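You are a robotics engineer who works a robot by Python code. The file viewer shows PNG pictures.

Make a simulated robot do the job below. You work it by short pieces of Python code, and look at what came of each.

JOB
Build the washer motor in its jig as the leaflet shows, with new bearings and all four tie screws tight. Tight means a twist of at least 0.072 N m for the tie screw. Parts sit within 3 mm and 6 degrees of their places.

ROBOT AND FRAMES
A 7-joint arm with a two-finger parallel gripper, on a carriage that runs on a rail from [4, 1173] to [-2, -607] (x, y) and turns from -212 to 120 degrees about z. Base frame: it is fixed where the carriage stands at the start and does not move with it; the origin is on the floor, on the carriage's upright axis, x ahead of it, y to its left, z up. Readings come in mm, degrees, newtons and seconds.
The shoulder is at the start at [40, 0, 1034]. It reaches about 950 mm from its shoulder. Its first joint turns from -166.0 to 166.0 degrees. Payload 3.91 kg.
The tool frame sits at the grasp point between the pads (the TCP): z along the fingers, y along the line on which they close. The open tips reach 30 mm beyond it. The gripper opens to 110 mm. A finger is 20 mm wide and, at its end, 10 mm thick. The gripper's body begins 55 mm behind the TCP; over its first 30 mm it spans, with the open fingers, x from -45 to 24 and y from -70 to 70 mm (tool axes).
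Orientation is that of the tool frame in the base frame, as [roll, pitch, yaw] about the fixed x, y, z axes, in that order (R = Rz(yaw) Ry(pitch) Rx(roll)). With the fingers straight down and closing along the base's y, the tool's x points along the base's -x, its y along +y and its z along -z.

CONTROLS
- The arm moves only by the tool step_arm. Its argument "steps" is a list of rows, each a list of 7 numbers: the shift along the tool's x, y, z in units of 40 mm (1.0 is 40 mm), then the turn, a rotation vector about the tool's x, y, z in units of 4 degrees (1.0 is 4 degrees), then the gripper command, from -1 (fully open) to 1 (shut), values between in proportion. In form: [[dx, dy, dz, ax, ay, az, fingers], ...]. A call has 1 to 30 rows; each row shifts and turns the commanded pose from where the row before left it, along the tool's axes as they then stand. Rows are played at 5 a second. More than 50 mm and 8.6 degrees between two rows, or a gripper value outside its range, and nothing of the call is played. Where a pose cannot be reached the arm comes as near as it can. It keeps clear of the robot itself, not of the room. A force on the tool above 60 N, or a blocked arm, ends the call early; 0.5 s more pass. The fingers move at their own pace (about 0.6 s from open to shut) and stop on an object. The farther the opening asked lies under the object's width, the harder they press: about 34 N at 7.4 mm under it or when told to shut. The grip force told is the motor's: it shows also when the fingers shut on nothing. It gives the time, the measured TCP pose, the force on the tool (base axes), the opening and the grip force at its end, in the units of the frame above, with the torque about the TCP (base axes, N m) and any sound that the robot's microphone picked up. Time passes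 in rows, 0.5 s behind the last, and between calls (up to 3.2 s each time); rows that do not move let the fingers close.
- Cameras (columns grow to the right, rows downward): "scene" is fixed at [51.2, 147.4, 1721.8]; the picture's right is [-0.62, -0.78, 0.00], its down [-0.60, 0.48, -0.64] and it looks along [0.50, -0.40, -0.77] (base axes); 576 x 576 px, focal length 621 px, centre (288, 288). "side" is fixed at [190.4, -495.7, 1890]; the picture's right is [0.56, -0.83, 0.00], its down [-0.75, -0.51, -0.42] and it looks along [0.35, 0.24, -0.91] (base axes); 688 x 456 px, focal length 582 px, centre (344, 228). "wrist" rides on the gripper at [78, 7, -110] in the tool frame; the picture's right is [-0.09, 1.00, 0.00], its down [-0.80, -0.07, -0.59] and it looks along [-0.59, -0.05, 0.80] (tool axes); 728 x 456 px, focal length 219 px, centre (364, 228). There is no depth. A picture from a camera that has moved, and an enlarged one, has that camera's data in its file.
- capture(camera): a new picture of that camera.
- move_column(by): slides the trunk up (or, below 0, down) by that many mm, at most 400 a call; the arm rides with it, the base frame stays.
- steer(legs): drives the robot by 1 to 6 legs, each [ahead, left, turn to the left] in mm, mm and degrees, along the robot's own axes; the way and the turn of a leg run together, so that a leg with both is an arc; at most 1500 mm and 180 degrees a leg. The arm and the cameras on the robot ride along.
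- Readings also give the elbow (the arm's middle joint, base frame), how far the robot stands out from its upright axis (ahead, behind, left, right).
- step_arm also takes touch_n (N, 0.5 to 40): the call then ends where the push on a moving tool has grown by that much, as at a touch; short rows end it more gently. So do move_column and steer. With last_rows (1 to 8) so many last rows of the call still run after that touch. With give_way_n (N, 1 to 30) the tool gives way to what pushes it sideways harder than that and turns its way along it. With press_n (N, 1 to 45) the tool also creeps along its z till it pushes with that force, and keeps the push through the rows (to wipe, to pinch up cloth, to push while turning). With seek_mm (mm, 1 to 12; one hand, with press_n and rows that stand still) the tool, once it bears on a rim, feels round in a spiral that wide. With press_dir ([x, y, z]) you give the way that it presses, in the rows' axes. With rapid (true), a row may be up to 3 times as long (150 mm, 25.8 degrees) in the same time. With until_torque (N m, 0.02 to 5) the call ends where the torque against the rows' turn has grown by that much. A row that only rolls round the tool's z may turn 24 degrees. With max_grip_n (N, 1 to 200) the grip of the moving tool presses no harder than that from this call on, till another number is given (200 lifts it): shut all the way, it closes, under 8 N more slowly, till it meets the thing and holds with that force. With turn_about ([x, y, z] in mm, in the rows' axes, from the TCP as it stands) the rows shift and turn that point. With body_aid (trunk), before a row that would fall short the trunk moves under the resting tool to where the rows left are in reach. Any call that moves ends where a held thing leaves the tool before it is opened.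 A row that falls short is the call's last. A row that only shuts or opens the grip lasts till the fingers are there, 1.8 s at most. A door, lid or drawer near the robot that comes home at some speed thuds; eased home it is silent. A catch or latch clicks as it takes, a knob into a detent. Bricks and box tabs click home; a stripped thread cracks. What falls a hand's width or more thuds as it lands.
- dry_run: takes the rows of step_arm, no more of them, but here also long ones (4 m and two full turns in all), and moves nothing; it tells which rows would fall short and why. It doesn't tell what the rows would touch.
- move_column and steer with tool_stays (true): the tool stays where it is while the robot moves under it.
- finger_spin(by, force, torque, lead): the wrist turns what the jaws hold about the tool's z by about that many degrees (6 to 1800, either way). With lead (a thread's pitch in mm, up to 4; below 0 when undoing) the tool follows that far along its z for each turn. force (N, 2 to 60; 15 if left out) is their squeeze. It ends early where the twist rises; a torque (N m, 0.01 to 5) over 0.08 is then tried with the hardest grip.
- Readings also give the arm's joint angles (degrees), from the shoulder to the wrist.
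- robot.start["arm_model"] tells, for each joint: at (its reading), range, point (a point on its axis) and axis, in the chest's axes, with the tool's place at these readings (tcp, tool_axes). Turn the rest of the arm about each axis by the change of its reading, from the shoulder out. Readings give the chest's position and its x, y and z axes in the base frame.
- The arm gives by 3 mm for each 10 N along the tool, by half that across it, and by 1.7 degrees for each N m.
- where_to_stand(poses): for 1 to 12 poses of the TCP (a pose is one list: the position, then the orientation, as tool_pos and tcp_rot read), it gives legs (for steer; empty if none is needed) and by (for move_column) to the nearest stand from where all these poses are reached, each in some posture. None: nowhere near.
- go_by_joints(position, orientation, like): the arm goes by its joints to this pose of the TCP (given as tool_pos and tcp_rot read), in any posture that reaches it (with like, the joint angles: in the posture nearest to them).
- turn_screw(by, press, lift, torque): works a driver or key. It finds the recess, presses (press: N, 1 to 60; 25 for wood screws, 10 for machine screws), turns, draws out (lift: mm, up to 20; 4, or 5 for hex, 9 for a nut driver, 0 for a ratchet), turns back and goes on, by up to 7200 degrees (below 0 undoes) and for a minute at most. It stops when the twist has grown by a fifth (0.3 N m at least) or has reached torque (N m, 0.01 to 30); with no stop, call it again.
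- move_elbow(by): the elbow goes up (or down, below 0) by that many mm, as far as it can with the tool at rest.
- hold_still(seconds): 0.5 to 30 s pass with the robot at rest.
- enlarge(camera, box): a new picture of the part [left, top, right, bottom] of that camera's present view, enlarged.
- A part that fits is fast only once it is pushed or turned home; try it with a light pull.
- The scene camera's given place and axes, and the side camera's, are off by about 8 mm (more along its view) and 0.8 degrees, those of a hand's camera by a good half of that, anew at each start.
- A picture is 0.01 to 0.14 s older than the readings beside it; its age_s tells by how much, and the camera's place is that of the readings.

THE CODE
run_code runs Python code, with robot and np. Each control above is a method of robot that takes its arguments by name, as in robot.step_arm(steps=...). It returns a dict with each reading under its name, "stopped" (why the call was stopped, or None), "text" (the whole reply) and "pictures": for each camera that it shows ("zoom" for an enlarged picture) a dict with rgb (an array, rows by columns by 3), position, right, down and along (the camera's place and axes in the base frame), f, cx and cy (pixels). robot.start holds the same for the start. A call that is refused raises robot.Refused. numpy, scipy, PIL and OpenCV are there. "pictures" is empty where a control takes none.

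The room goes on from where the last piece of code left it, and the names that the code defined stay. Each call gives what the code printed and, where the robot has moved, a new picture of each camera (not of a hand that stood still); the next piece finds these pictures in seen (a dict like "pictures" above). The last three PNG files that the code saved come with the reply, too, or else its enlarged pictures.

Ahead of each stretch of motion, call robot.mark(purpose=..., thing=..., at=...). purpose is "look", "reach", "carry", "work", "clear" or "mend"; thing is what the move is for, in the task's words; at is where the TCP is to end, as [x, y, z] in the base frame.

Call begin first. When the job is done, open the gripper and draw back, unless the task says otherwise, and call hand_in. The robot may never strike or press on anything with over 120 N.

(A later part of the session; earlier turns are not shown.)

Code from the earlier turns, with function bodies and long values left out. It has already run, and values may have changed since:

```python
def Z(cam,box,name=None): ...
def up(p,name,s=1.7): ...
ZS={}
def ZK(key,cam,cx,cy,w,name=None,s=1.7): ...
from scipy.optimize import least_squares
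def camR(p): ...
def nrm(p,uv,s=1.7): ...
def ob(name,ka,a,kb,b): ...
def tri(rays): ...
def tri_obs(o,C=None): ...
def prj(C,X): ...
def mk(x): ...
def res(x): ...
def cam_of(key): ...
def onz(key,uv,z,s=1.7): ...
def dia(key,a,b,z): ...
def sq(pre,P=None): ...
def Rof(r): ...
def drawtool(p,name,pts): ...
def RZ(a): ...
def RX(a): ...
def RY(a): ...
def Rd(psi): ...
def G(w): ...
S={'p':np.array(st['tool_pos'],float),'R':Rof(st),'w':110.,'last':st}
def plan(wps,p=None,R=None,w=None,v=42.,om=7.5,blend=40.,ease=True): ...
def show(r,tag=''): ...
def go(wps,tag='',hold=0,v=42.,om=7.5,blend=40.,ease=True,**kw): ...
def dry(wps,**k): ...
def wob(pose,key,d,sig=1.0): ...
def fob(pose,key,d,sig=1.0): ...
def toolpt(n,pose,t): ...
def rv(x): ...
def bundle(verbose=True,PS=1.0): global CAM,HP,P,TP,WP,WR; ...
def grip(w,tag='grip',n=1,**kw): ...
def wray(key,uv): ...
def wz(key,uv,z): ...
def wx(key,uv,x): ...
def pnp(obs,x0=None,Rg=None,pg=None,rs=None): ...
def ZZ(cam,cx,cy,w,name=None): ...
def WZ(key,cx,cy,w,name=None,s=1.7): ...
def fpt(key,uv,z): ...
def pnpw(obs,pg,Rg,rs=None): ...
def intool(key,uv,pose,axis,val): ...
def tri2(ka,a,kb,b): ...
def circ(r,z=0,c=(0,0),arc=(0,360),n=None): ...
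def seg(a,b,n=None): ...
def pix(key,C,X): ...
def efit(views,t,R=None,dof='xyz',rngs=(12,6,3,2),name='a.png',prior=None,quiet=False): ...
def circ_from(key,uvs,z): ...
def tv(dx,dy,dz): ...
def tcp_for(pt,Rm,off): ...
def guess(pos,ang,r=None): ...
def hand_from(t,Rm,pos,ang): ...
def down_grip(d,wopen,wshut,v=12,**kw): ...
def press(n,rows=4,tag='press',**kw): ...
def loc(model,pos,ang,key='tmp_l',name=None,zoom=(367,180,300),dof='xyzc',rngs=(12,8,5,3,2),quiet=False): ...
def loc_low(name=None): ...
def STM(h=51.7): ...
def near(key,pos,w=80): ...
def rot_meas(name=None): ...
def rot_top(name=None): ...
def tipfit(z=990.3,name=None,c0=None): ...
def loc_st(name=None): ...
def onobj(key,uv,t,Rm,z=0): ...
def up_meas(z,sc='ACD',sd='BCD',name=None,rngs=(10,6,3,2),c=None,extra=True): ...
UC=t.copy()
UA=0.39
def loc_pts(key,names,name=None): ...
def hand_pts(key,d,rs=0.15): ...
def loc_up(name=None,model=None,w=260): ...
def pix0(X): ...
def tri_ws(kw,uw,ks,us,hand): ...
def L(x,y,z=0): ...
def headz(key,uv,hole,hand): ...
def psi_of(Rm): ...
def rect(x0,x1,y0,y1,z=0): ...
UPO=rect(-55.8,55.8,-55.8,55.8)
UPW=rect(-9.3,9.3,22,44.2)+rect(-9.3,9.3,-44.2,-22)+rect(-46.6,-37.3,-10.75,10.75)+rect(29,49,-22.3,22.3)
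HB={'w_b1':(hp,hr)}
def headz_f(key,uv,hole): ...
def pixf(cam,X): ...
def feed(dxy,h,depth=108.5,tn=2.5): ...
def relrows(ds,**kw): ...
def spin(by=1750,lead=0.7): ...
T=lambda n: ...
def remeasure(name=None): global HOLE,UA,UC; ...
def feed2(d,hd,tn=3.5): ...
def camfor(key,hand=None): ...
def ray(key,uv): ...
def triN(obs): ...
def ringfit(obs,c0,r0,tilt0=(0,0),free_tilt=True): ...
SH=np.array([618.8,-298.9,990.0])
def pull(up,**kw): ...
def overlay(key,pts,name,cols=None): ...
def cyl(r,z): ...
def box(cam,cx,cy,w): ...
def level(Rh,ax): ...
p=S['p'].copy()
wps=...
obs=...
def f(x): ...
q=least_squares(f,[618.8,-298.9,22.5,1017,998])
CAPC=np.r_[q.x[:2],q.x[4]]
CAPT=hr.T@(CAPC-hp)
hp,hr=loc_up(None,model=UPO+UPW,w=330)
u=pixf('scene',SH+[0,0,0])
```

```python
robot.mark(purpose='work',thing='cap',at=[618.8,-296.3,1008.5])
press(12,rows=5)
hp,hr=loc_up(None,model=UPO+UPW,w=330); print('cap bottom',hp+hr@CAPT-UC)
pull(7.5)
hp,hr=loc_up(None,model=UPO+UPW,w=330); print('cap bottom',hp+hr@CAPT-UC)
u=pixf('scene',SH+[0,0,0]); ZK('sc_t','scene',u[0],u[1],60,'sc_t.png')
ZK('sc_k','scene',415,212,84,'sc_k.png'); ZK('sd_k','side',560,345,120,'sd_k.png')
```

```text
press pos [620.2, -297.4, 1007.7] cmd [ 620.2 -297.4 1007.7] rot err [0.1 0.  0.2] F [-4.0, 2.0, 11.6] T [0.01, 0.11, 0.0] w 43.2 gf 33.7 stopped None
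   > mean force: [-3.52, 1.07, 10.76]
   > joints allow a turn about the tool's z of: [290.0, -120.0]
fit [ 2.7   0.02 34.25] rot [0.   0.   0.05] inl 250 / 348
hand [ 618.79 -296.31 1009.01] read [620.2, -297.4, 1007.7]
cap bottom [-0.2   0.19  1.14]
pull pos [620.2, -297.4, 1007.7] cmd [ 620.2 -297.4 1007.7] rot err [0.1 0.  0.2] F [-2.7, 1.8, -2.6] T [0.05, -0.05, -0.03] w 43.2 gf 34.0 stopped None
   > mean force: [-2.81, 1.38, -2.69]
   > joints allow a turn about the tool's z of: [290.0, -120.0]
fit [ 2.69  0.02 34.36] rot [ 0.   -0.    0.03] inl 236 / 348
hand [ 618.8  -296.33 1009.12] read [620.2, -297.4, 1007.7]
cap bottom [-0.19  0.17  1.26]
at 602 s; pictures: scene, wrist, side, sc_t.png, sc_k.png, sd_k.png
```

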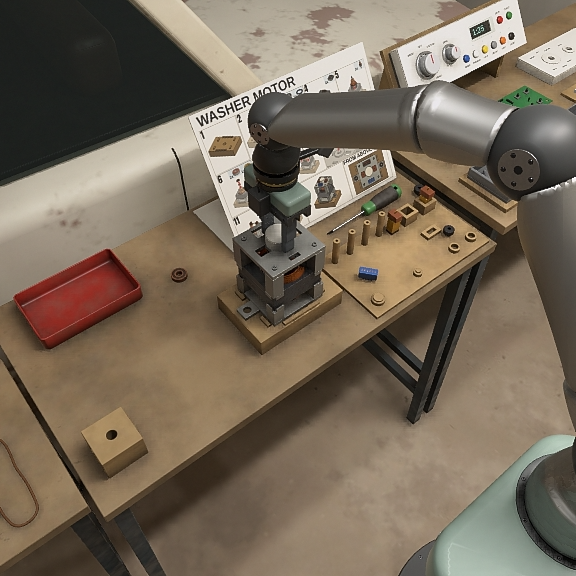

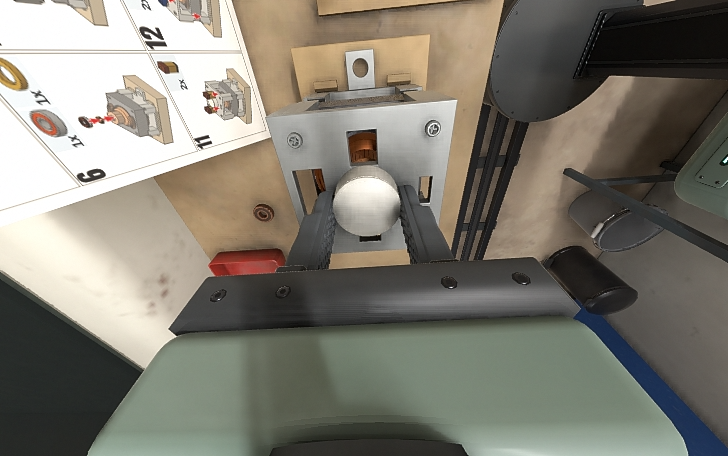

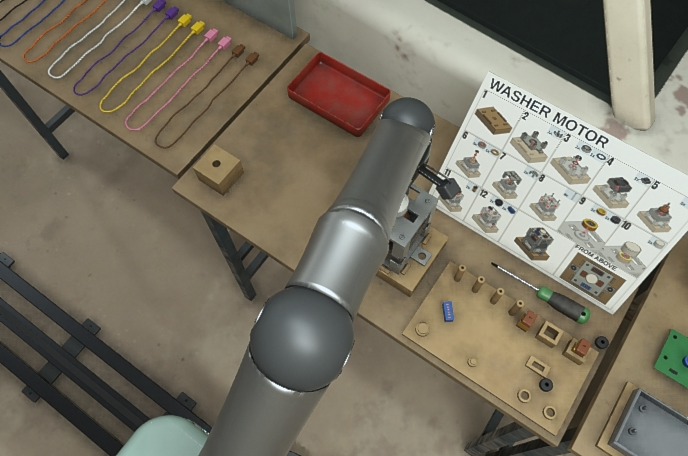

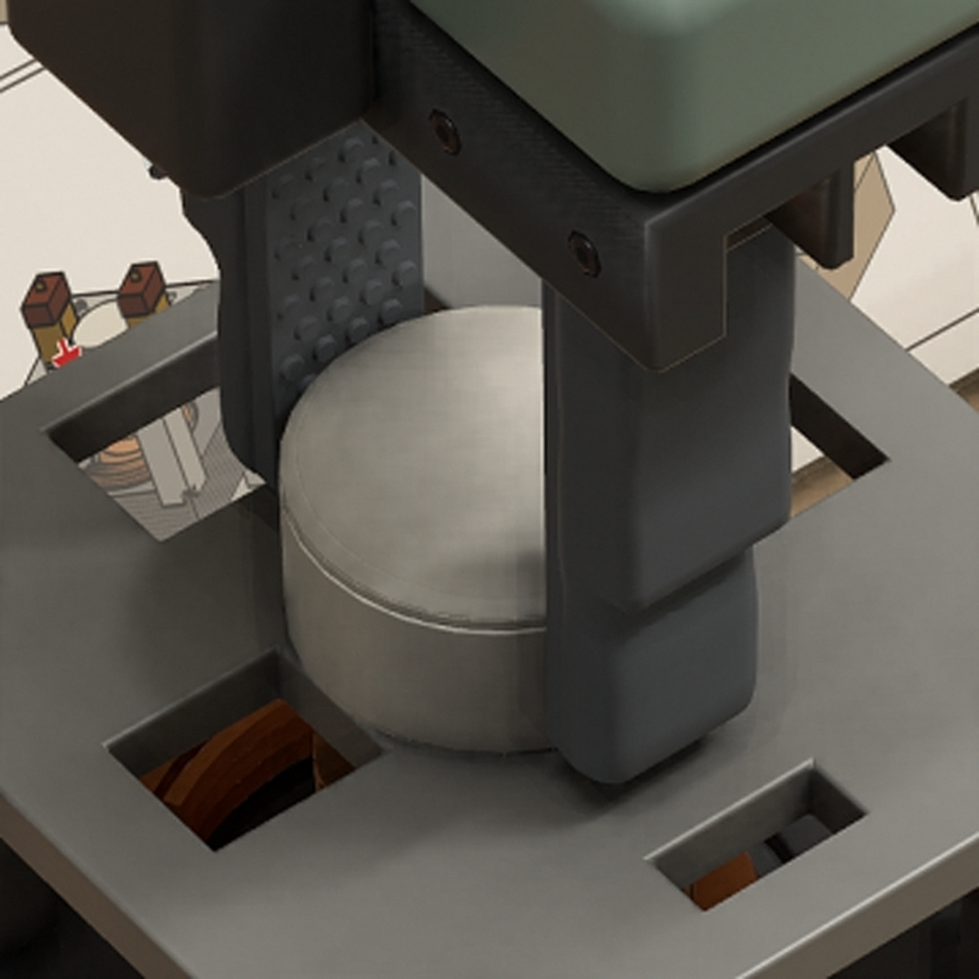

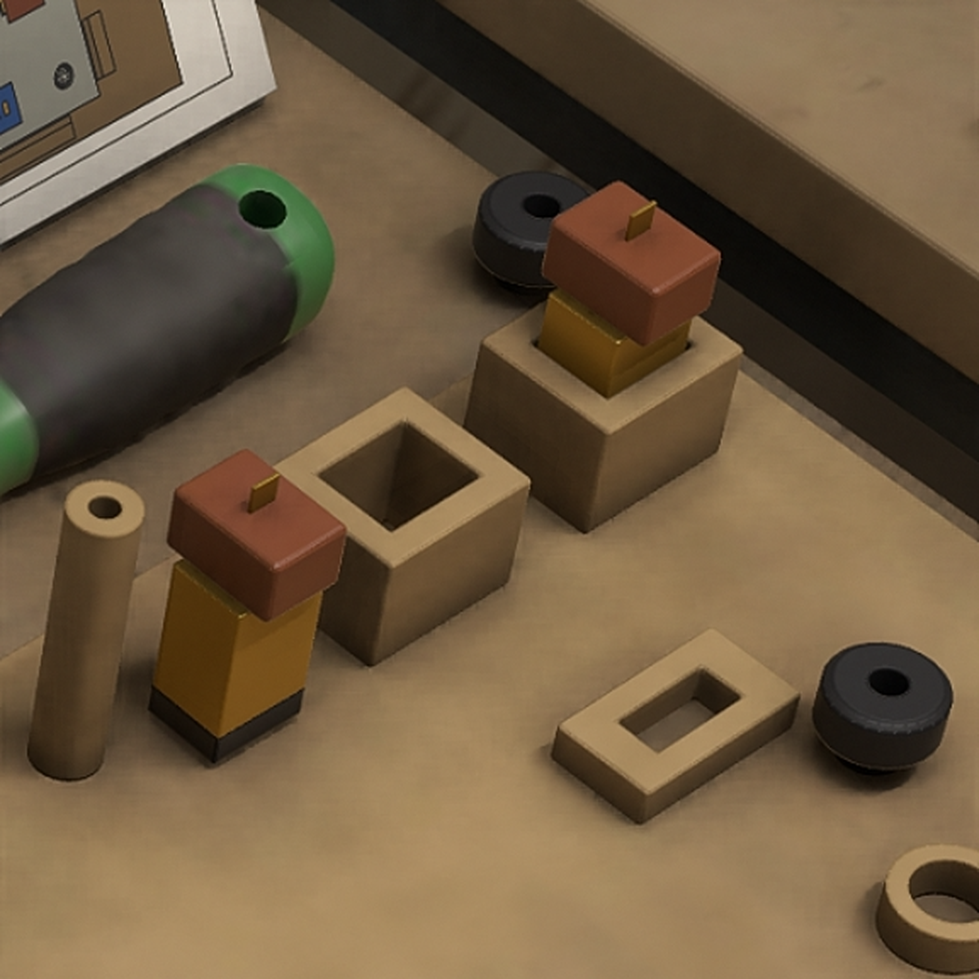

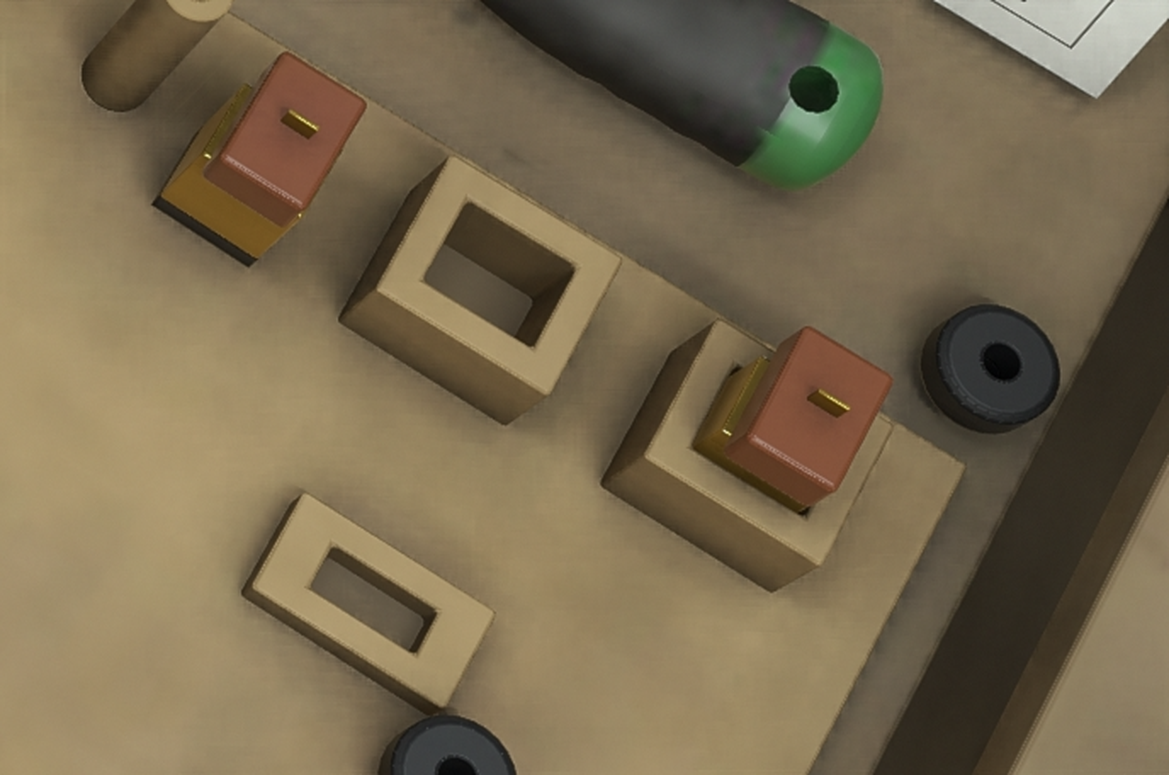

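```python
def T2(a,b): return triN([('sc_k',a),('sd_k',b)])
def quad(ps):
    Q=np.array([T2(a,b)[0] for a,b in ps]); c=Q.mean(0); ex=(Q[0]+Q[1]-Q[2]-Q[3])/2; ey=(Q[0]+Q[3]-Q[1]-Q[2])/2
    print(c,'size',np.linalg.norm(ex).round(1),np.linalg.norm(ey).round(1),'ang',np.degrees(np.arctan2(ex[1],ex[0])).round(1),np.degrees(np.arctan2(-ey[0],ey[1])).round(1),Q[:,2]); return c
B1=quad([((176,492),(284,52)),((246,449),(367,101)),((346,528),(302,210)),((273,572),(222,158))])
B2=quad([((548,224),(806,326)),((618,180),(893,377)),((720,254),(834,492)),((652,297),(749,440))])
for n,a,b in (('red bot D',(268,620),(204,173)),('red bot C',(338,577),(283,225)),('bot -x+y',(214,765),(153,203)),('bot -x-y',(301,710),(250,266)),('body top -x+y',(243,615),(205,157)),('body top +x+y',(180,562),(249,86)),('tab +y top',(251,489),(287,108)),('tab -y top',(278,474),(319,128))):
    X,e=T2(a,b); print(n,(X-B1).round(1),e)
print('holder2',[T2(a,b) for a,b in (((607,430),(645,457)),((744,353),(820,566)),((482,341),(717,319)))])
print('rub2',T2((541,206),(1001,361)))
print('dhole',T2((263,209),(814,89)))
hp5,hr5=None,None
ZK('sc_lf','scene',370,176,60,'sc_lf.png'); ZK('sd_lf','side',594,280,100,'sd_lf.png')
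```

```text
[ 621.03 -597.77  859.82] size 24.6 16.8 ang -0.6 -1.4 [860.05 860.24 860.1  858.91]
[ 628.89 -700.14  859.56] size 24.9 16.6 ang 0.9 -2.5 [858.83 860.77 860.12 858.53]
red bot D [-12.5   8.7 -11.4] [0.38, 0.38]
red bot C [-13.   -7.8 -10.8] [0.23, 0.23]
bot -x+y [ -8.   10.5 -49.6] [0.38, 0.38]
bot -x-y [ -8.7 -10.4 -48.5] [0.25, 0.25]
body top -x+y [ -8.5  10.  -12.9] [0.13, 0.13]
body top +x+y [  8.    9.5 -12.6] [0.24, 0.24]
tab +y top [-0.1  3.7  7.2] [0.14, 0.14]
tab -y top [ 0.  -3.   6.8] [0.18, 0.18]
holder2 [(array([ 612.82, -682.25,  834.98]), [0.25, 0.25]), (array([ 612.72, -717.83,  833.7 ]), [0.28, 0.28]), (array([ 643.9 , -682.09,  834.69]), [0.08, 0.08])]
rub2 (array([ 673.86, -732.61,  818.76]), [0.14, 0.14])
dhole (array([ 695.89, -678.35,  832.76]), [0.14, 0.14])
at 602 s; pictures: sc_lf.png, sd_lf.png
```

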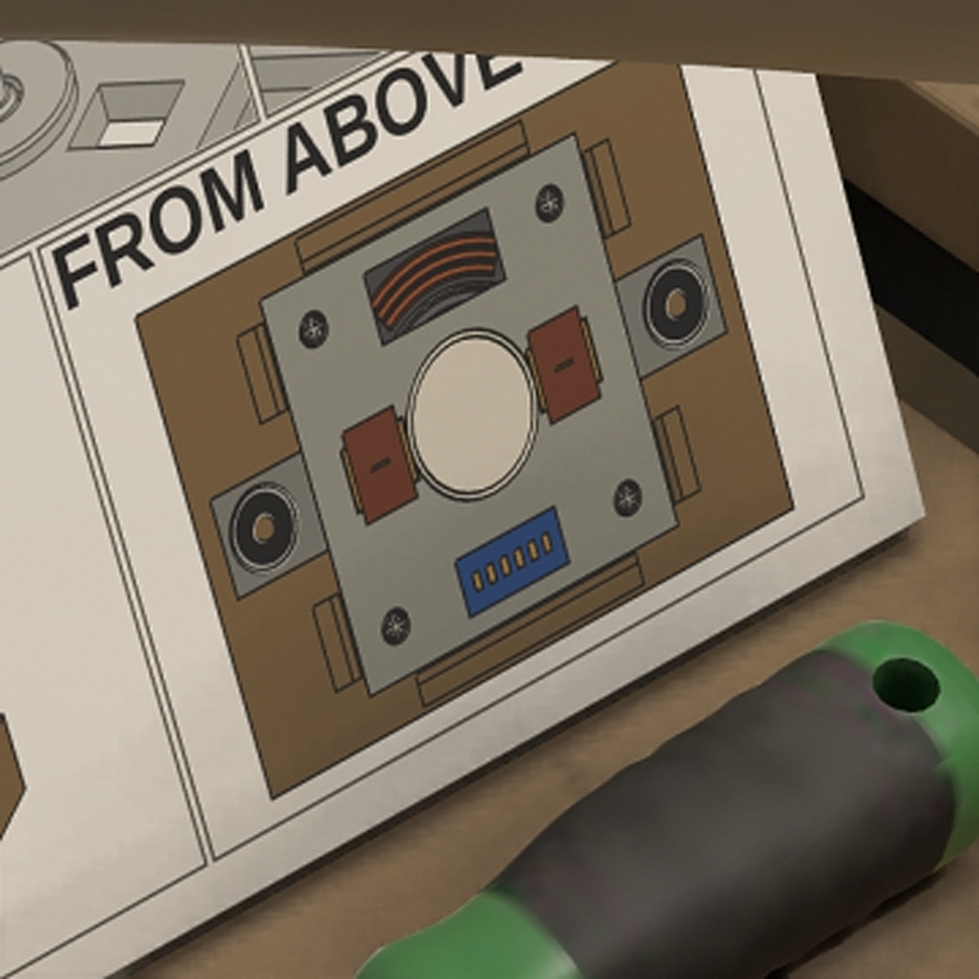

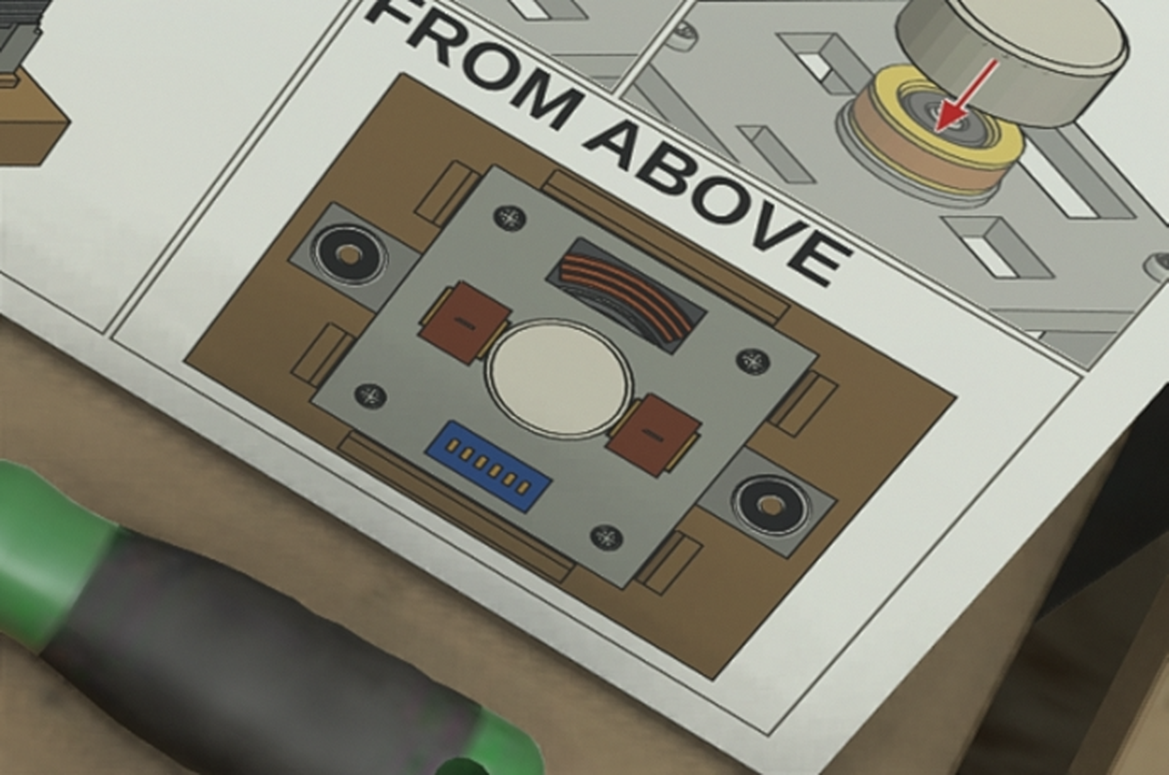

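```python
robot.mark(purpose='clear',thing='cap',at=[618.8,-296.3,1040])
S['p']=np.array([619.5,-297.0,1010.3])
grip(54,'open')
robot.mark(purpose='reach',thing='brush',at=[621.0,-597.8,881.5])
wps=[(S['p']+[0,0,36],Rd(90),54),(np.array([620,-450,1030.]),Rd(89.5),44),(np.array([B1[0],B1[1]-0.5,950.]),Rd(89),36),(np.array([B1[0],B1[1]-0.5,902.]),Rd(89),36)]
go(wps,'to brush1',hold=1)
WZ('w_a',367,190,120,'w_a.png'); WZ('w_b',350,130,380,'w_b.png')
ZK('sc_h1','scene',280,255,96,'sc_h1.png'); ZK('sd_h1','side',392,208,130)
```

```text
open pos [620.3, -297.5, 1007.9] cmd [ 619.5 -297.  1010.3] rot err [ 0.  -0.   0.2] F [-0.1, -0.1, -0.2] T [-0.01, 0.02, 0.01] w 54.1 gf 0.1 stopped None
   > mean force: [-0.15, 0.8, -0.14]
   > joints allow a turn about the tool's z of: [290.0, -120.0]
to brush1 pos [621.5, -599.4, 903.3] cmd [ 621.03 -598.27  902.  ] rot err [-0.09  0.4   0.1 ] F [-0.6, 0.5, -0.1] T [-0.03, 0.02, -0.01] w 35.9 gf 0.0 stopped None
   > joints allow a turn about the tool's z of: [310.0, -90.0]
at 606 s; pictures: scene, wrist, side, w_a.png, w_b.png, sc_h1.png
```

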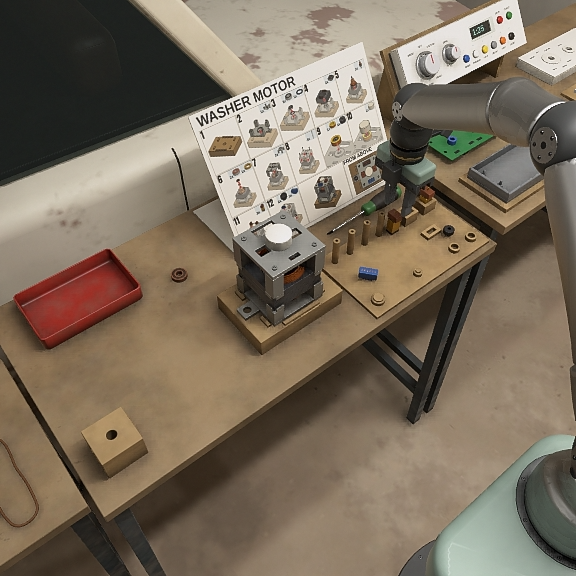

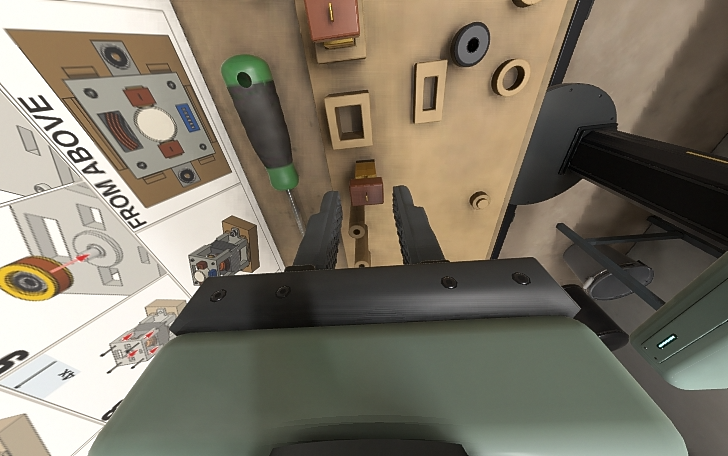

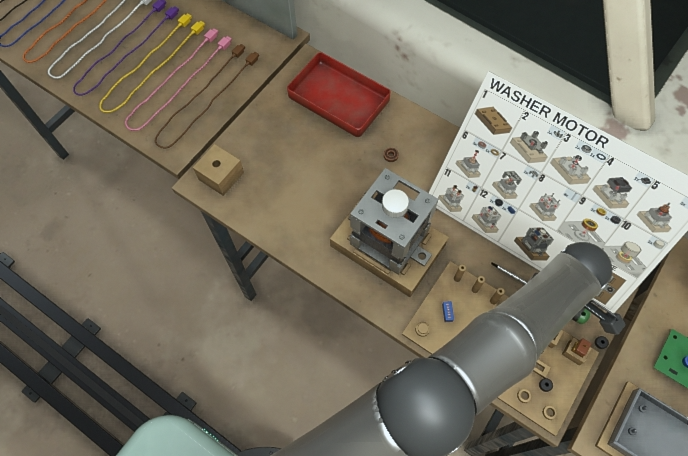

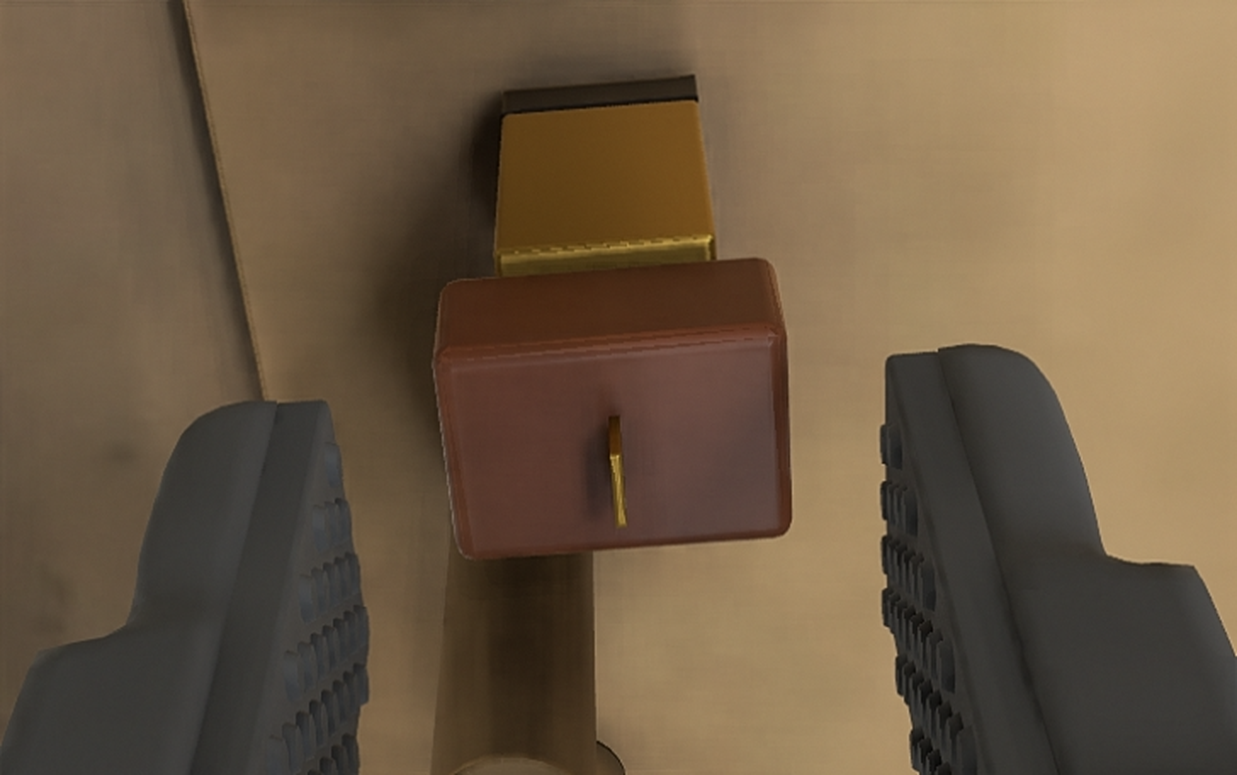

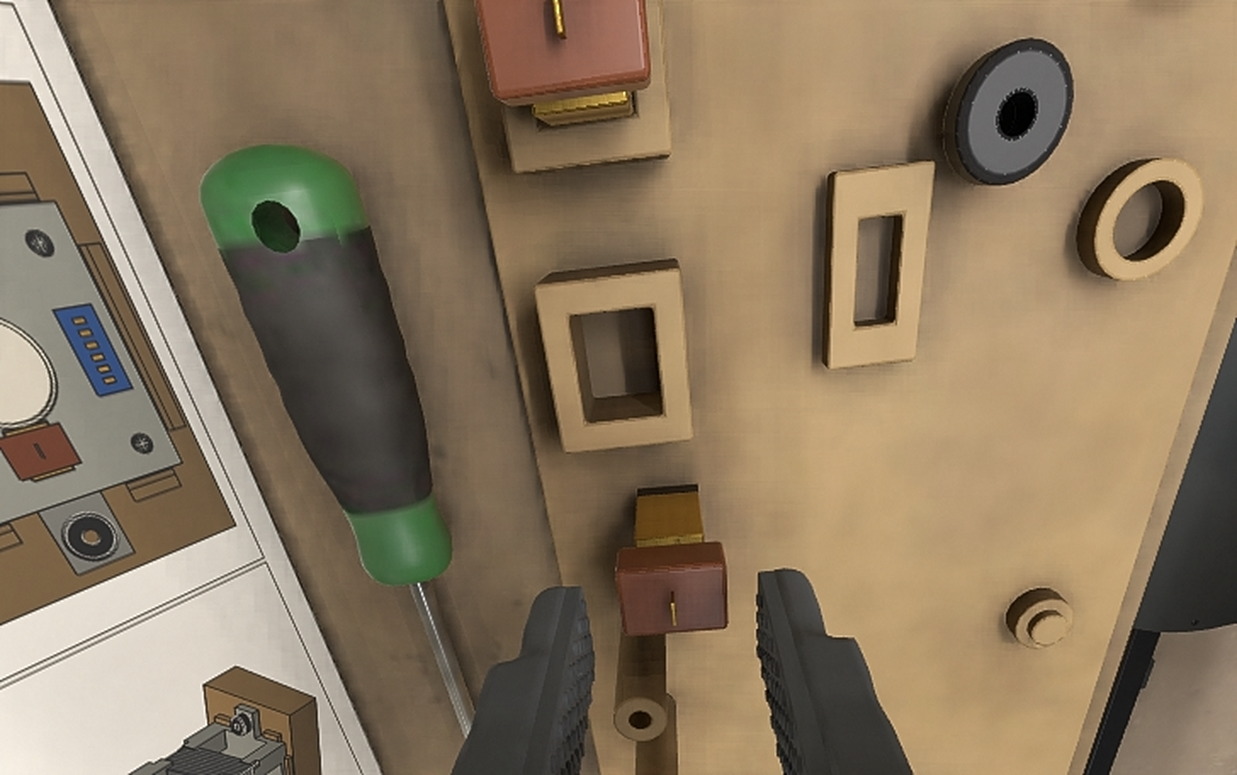

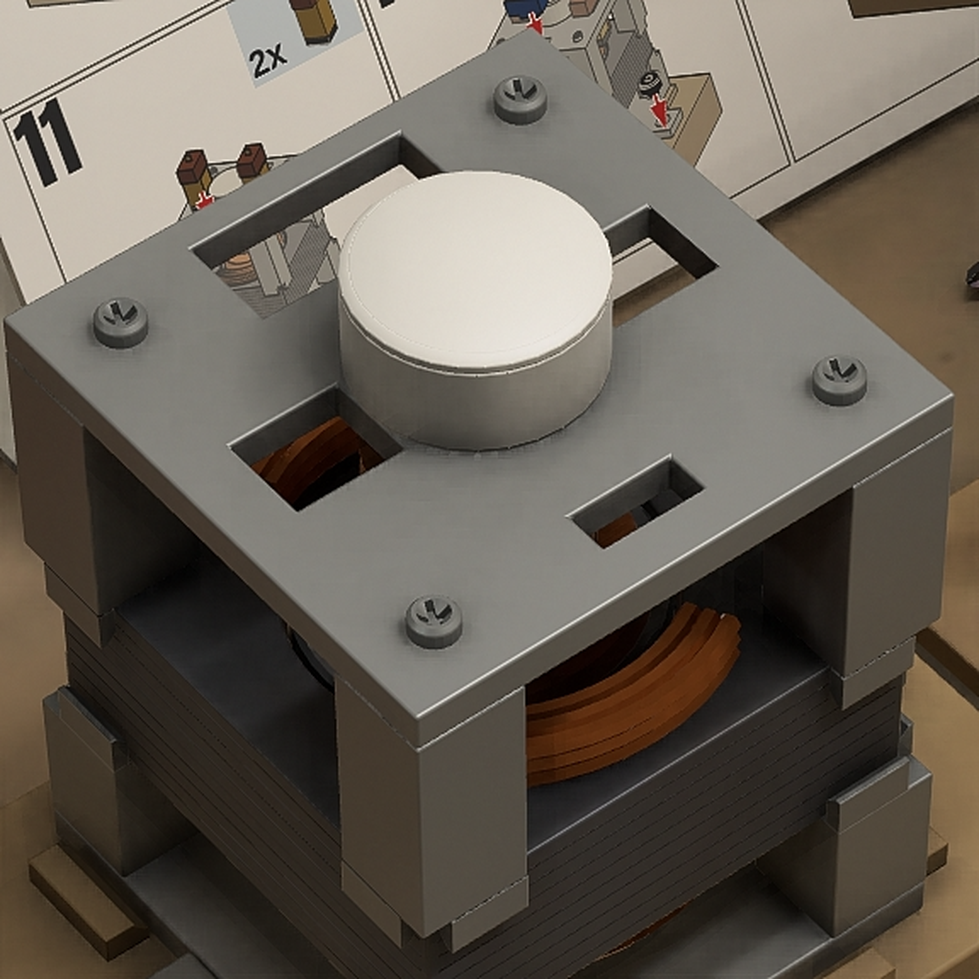

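```python
x=ringfit([('sc_h1',0,[(339,270),(385,198),(476,171),(570,200),(612,270),(570,340),(476,368),(385,341)])],(618.8,-298.9,995),(22,),free_tilt=False) if 0 else None
t,_=efit([('sc_h1',[circ(22.4,0,arc=(-110,40))]),('sd_h1',[circ(22.4,0,arc=(-60,110))])],[618.86,-298.9,994.5],np.eye(3),'xyz',rngs=(6,3,2),name=None)
hp,hr=hand_pts('w_b',[(T('scr4'),(640,719)),('peg2',(1049,629)),('rub1',(1017,114)),('dhole',(275,226)),(np.array([612.82,-682.25,834.8]),(670,155)),(np.array([643.9,-682.1,834.8]),(515,172))],rs=0.2)
print(hp); ZS['W_b6']=ZS['w_b']; HB['W_b6']=(hp,hr)
print('B1 in tool',hr.T@(B1-hp))
z=hp[2]-B1[2]
top=np.array([wz('w_a',uv,z) for uv in [(447,362),(776,336),(784,534),(465,555)]]); print(top,top.mean(0))
bot=np.array([wz('w_a',uv,hp[2]-807.8) for uv in [(503,92),(695,75)]]); print(bot)
print([wz('w_a',uv,z+12.6) for uv in [(496,255),(713,236)]])
print([wz('w_a',uv,z-7) for uv in [(616,455),(622,524)]])
```

```text
fit [ 618.92 -298.94  995.09] rot [0. 0. 0.] inl 74 / 79
res [-0.72  1.9  -0.97  0.15 -1.34  0.19  0.57  1.15  1.3  -3.43  0.65  0.6   0.55 -0.69 -0.46]
[ 620.98 -599.74  902.99]
B1 in tool [-1.91 -0.16 43.17]
[[  5.65 -11.87  43.16]
 [  5.66  12.27  43.16]
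 [-10.98  12.3   43.16]
 [-10.73 -12.47  43.16]] [-2.6   0.06 43.16]
[[ 7.2  -9.03 95.19]
 [ 7.27  8.56 95.19]]
[array([ 8.27, -8.35, 55.76]), array([ 8.38,  8.4 , 55.76])]
[array([ 0.69,  0.1 , 36.16]), array([-5.01,  0.1 , 36.16])]
at 606 s; pictures: none, as the robot has not moved
```

```python
down_grip((-2.4,0.05,21.5),36,0)
WZ('w_a',367,190,120,'w_a.png')
```

```text
grip pos [623.0, -596.4, 880.9] cmd [ 621.02 -595.87  880.5 ] rot err [-0.09  0.4   0.1 ] F [-0.1, -0.2, -0.3] T [-0.02, -0.05, 0.01] w 24.7 gf 34.0 stopped None
   > mean force: [0.11, -0.11, -0.1]
   > joints allow a turn about the tool's z of: [310.0, -90.0]
at 608 s; pictures: scene, wrist, side, w_a.png
```

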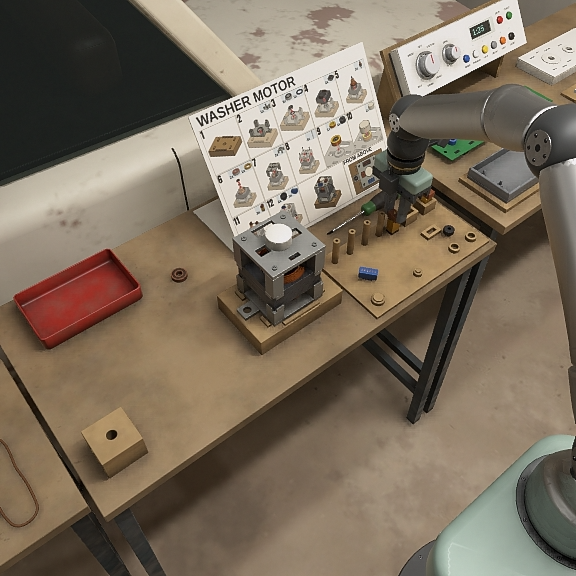

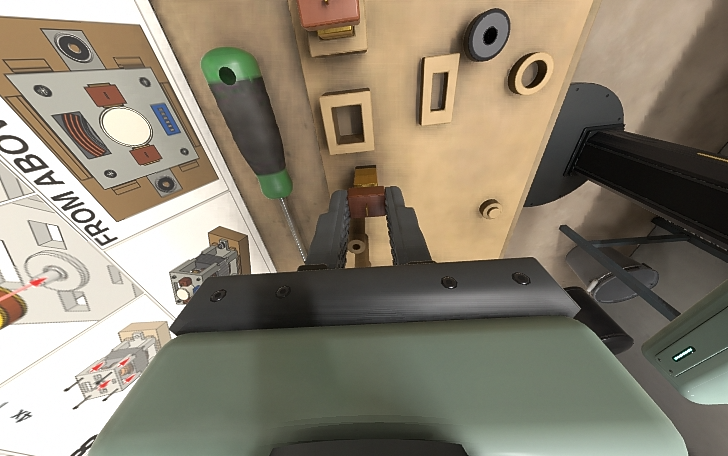

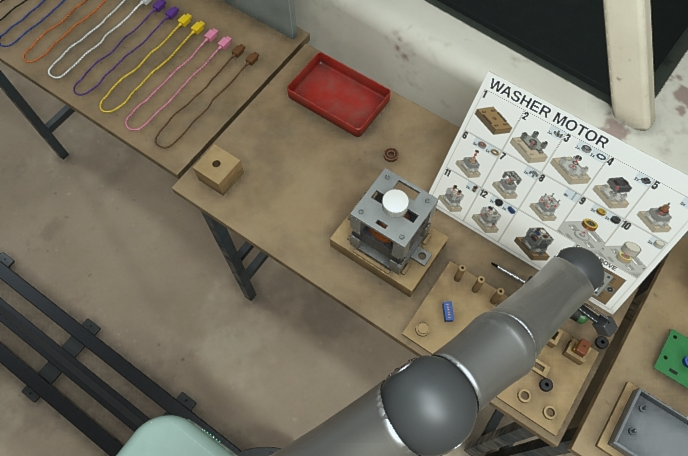

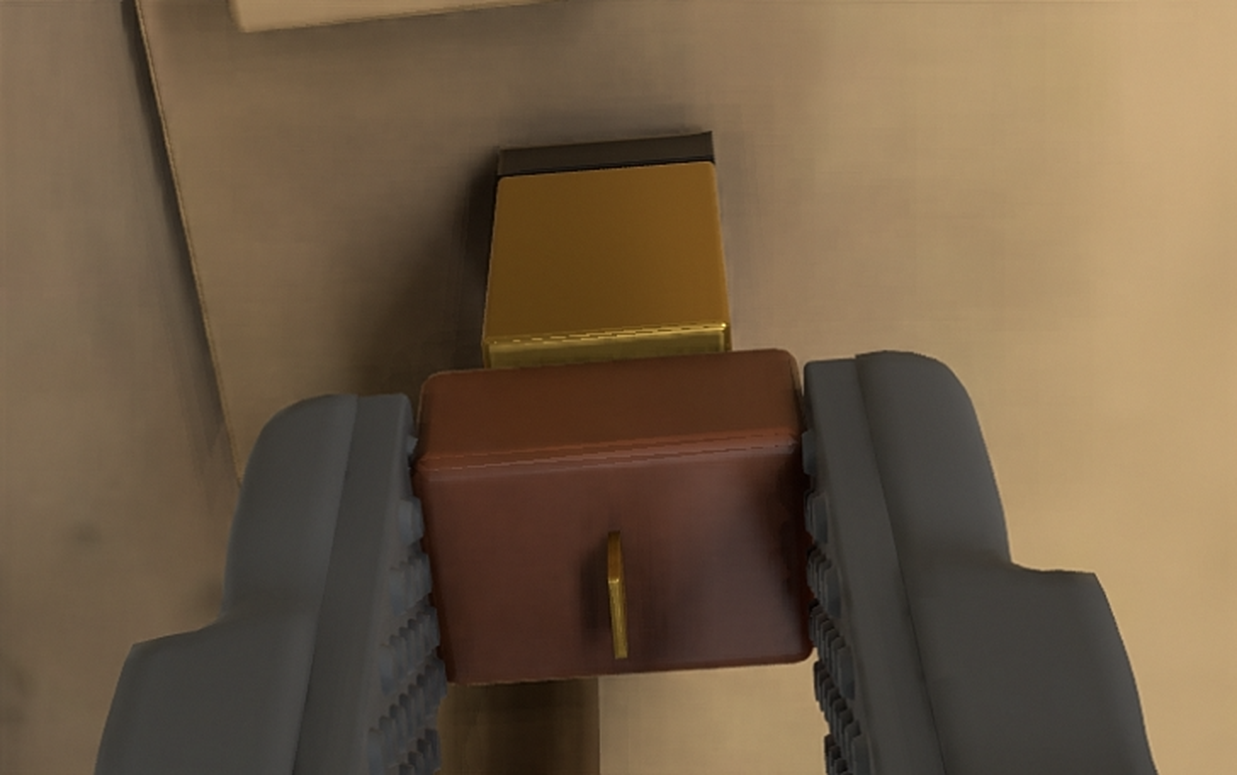

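```python
WIN=lambda s: UC+RZ(UA)@np.array([0,33.1*s,0])
Wp=WIN(1)
robot.mark(purpose='carry',thing='brush',at=[float(Wp[0]),float(Wp[1]),1008.5])
p=S['p'].copy()
wps=[(p+[0,0,100],Rd(89),0),(np.array([620,-440,1092.]),Rd(90),0),(np.array([Wp[0],Wp[1]-25,1094.]),Rd(90),0),(np.array([Wp[0],Wp[1],1074.]),Rd(90),0)]
go(wps,'brush over',hold=1,v=38,blend=25)
hp,hr=loc_up('b.png',model=UPO+UPW,w=330)
WZ('w_a',367,170,120,'w_a.png')
u=pixf('scene',Wp+[0,0,22]); ZK('sc_t','scene',u[0],u[1],60,'sc_t.png')
```

```text
brush over pos [620.8, -265.9, 1072.7] cmd [ 618.83 -265.8  1074.  ] rot err [ 0.1 -0.1 -0. ] F [0.6, 0.4, 0.1] T [0.0, 0.0, 0.0] w 24.7 gf 34.4 stopped None
   > joints allow a turn about the tool's z of: [270.0, -110.0]
fit [33.74  0.3  99.18] rot [ 0.    0.   -0.08] inl 277 / 348
hand [ 618.82 -265.51 1074.05] read [620.8, -265.9, 1072.7]
at 611 s; pictures: scene, wrist, side, b.png, w_a.png, sc_t.png
```

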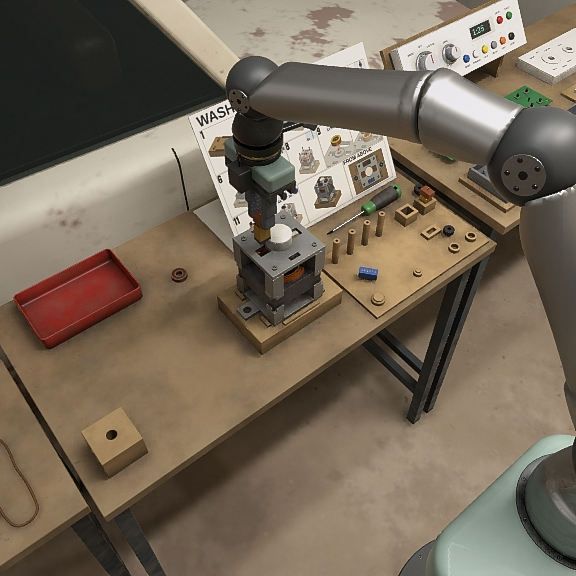

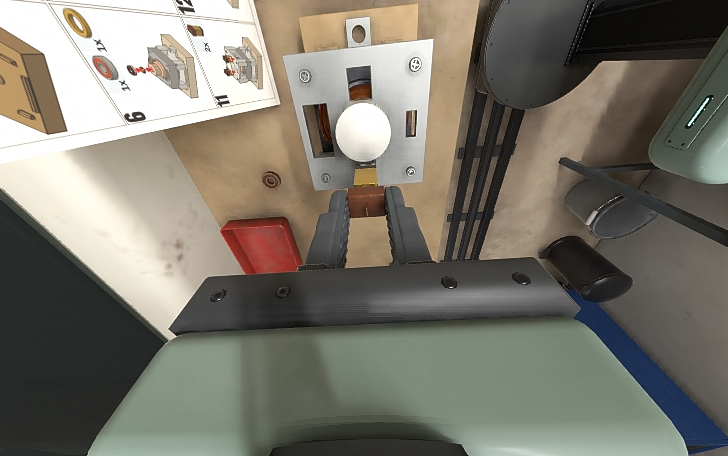

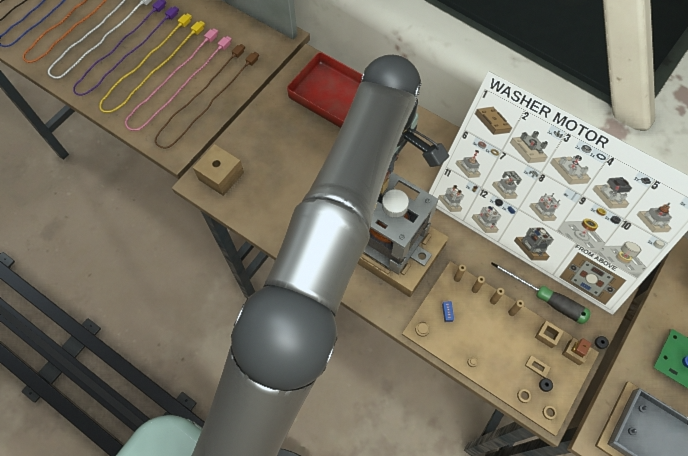

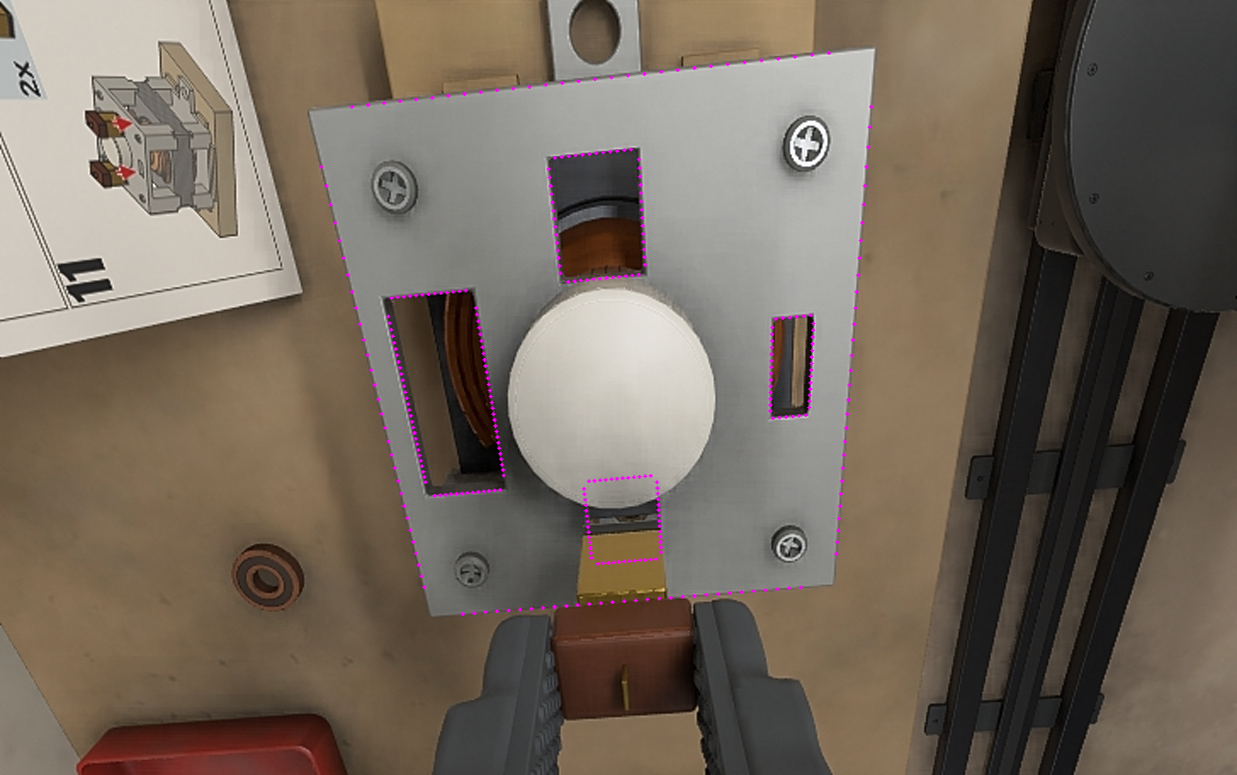

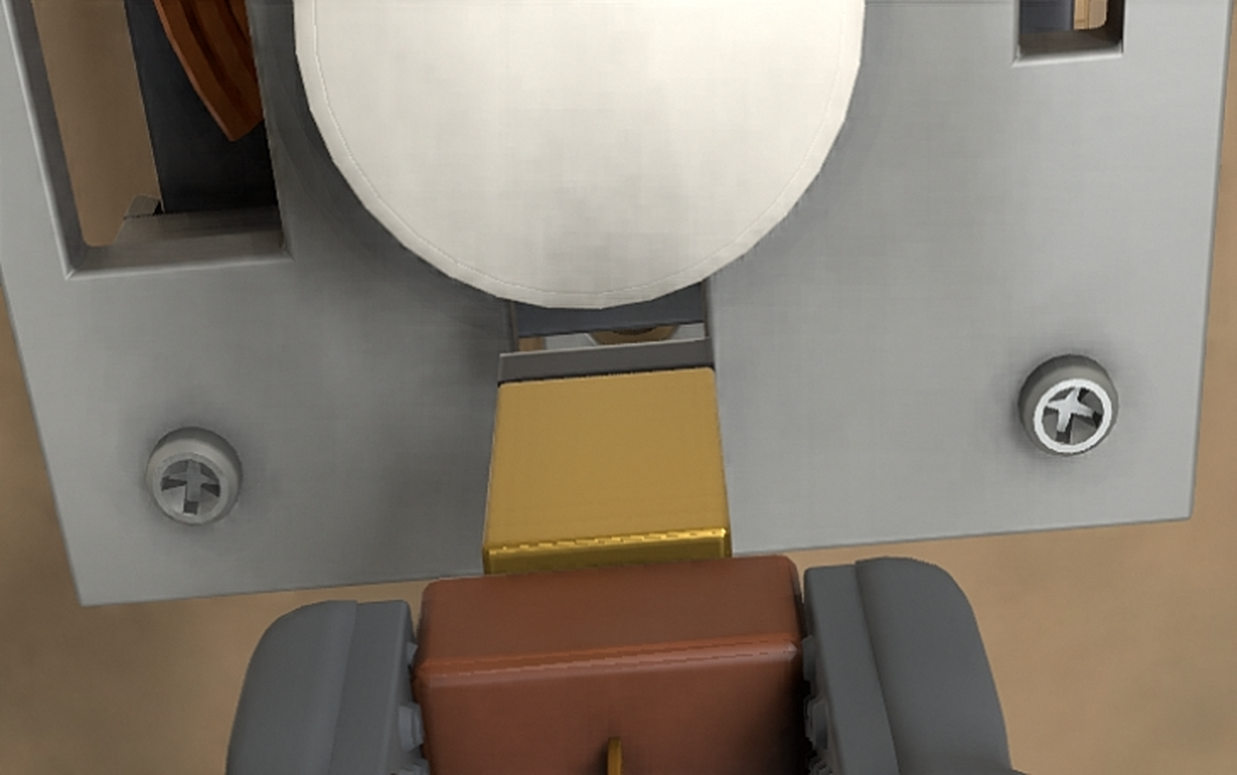

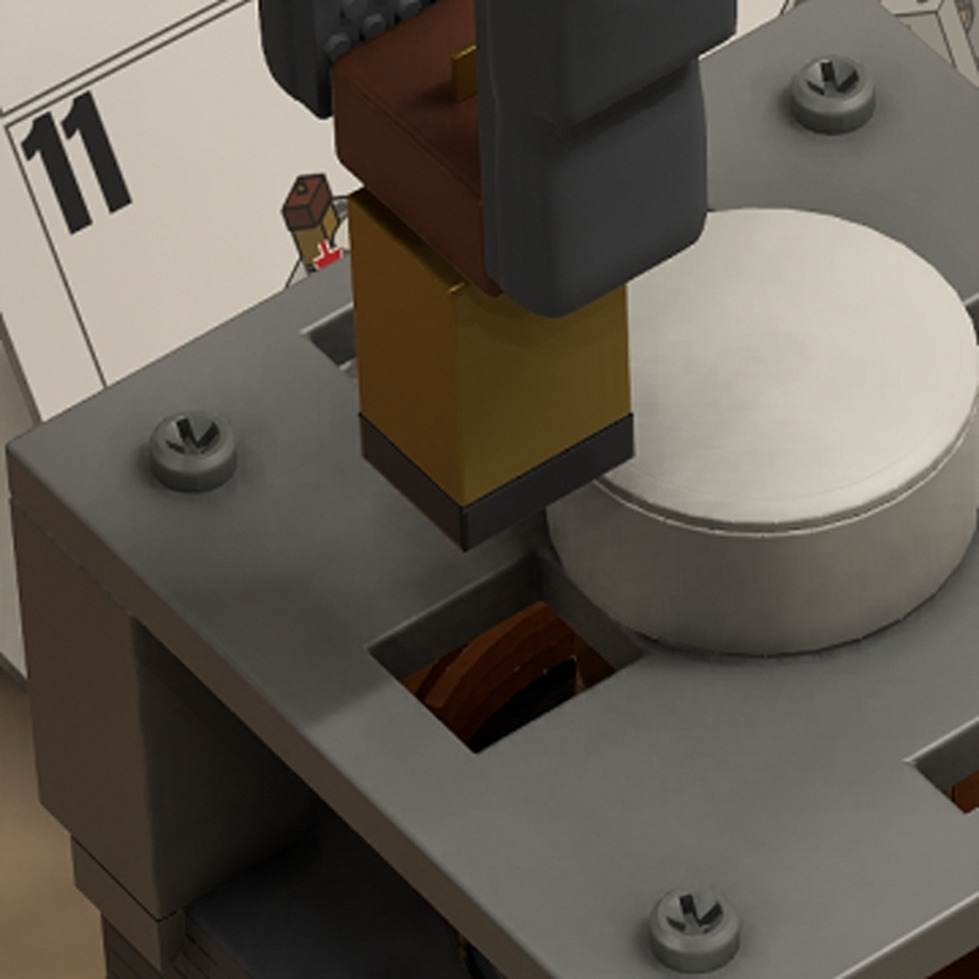

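```python
ZS['W_t']=ZS['w_a']; HB['W_t']=(hp,hr)
def boxfit(obs,p0,dims0,fixdims=False):
    # obs: (key,sx,sy,level,uv); dims: hx,hy,z1,z2
    def f(x):
        Rm=rv(x[3:6]); hx,hy,z1,z2=x[6:]; e=[]
        for k,sx,sy,l,uv in obs:
            X=x[:3]+Rm@np.array([sx*hx,sy*hy,(0,z1,z2)[l]])
            e+=list((prj(camfor(k),X)-nrm(ZS[k],uv))*ZS[k]['f']*1.7)
        if fixdims: e+=list((x[6:]-dims0)*50)
        return np.array(e)
    q=least_squares(f,np.r_[p0,0,0,0,dims0]); print('box',q.x,'max res',np.abs(q.fun).max().round(1)); return q.x
obs=[('sc_t',1,1,0,(361,456)),('sc_t',-1,1,0,(465,551)),('sc_t',-1,-1,0,(635,455)),('sc_t',1,1,1,(360,413)),('sc_t',-1,1,1,(465,507)),('sc_t',-1,-1,1,(634,412)),
 ('sc_t',-1,1,2,(455,290)),('sc_t',1,1,2,(349,196)),
 ('W_t',1,-1,0,(500,354)),('W_t',-1,-1,0,(711,337)),('W_t',1,-1,1,(498,384)),('W_t',-1,-1,1,(714,368)),('W_t',1,-1,2,(483,549)),('W_t',-1,-1,2,(730,530))]
x=boxfit(obs,Wp+[0,0,26],[8.5,10.5,6,37]); BD=x[6:]
print('bottom - window',x[:3]-Wp,'in tool',hr.T@(x[:3]-hp))
print('window corners',[(onz('sc_t',uv,974.75)-UC).round(1) for uv in [(368,650),(476,754),(643,655)]])
```

```text
box [ 618.64 -265.71 1003.59    0.25    0.13    0.04    8.51   10.62    6.23   36.12] max res 1.9
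bottom - window [-0.2   0.09 28.84] in tool [ 0.45  0.45 70.45]
window corners [array([ 9.1, 44.1, -0. ]), array([-9.2, 44.1, -0. ]), array([-8.9, 22.7, -0. ])]
at 611 s; pictures: none, as the robot has not moved
```

```python
BT=hr.T@(x[:3]-hp)
ds=[(0.2,0.55,-4),(0,0,-3),(0,0,-3),(0,0,-5),(0,0,-6),(0,-0.3,-5),(0,0,-2),(0,0,-2),(0,0,-2)]+[(0,0,-5)]*6+[(0,0,-2),(0,0,-2),(0,0,-2)]
r=relrows(ds,touch_n=4)
hp,hr=loc_up(None,model=UPO+UPW,w=330); print('brush bottom',hp+hr@BT-Wp)
u=pixf('scene',Wp+[0,0,8]); ZK('sc_t','scene',u[0],u[1],60,'sc_t.png')
```

```text
rel pos [621.6, -266.7, 1044.5] cmd [ 621.6 -266.7 1044.5] rot err [ 0.2 -0.1 -0. ] F [0.5, 0.7, -0.4] T [0.04, 0.01, 0.02] w 24.7 gf 33.8 stopped stopped in row 10: the force on the tool changed by as much as was asked; the commanded pose now lies on the row's line, as far along as the tool got
   > joints allow a turn about the tool's z of: [280.0, -120.0]
   > stopped in row 10: the force on the tool changed by as much as was asked; the commanded pose now lies on the row's line, as far along as the tool got
fit [33.25  0.45 70.09] rot [-0.  0. -0.] inl 244 / 348
hand [ 619.04 -266.01 1045.02] read [621.6, -266.7, 1044.5]
brush bottom [ 0.02 -0.3  -0.19]
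at 613 s; pictures: scene, wrist, side, sc_t.png
```

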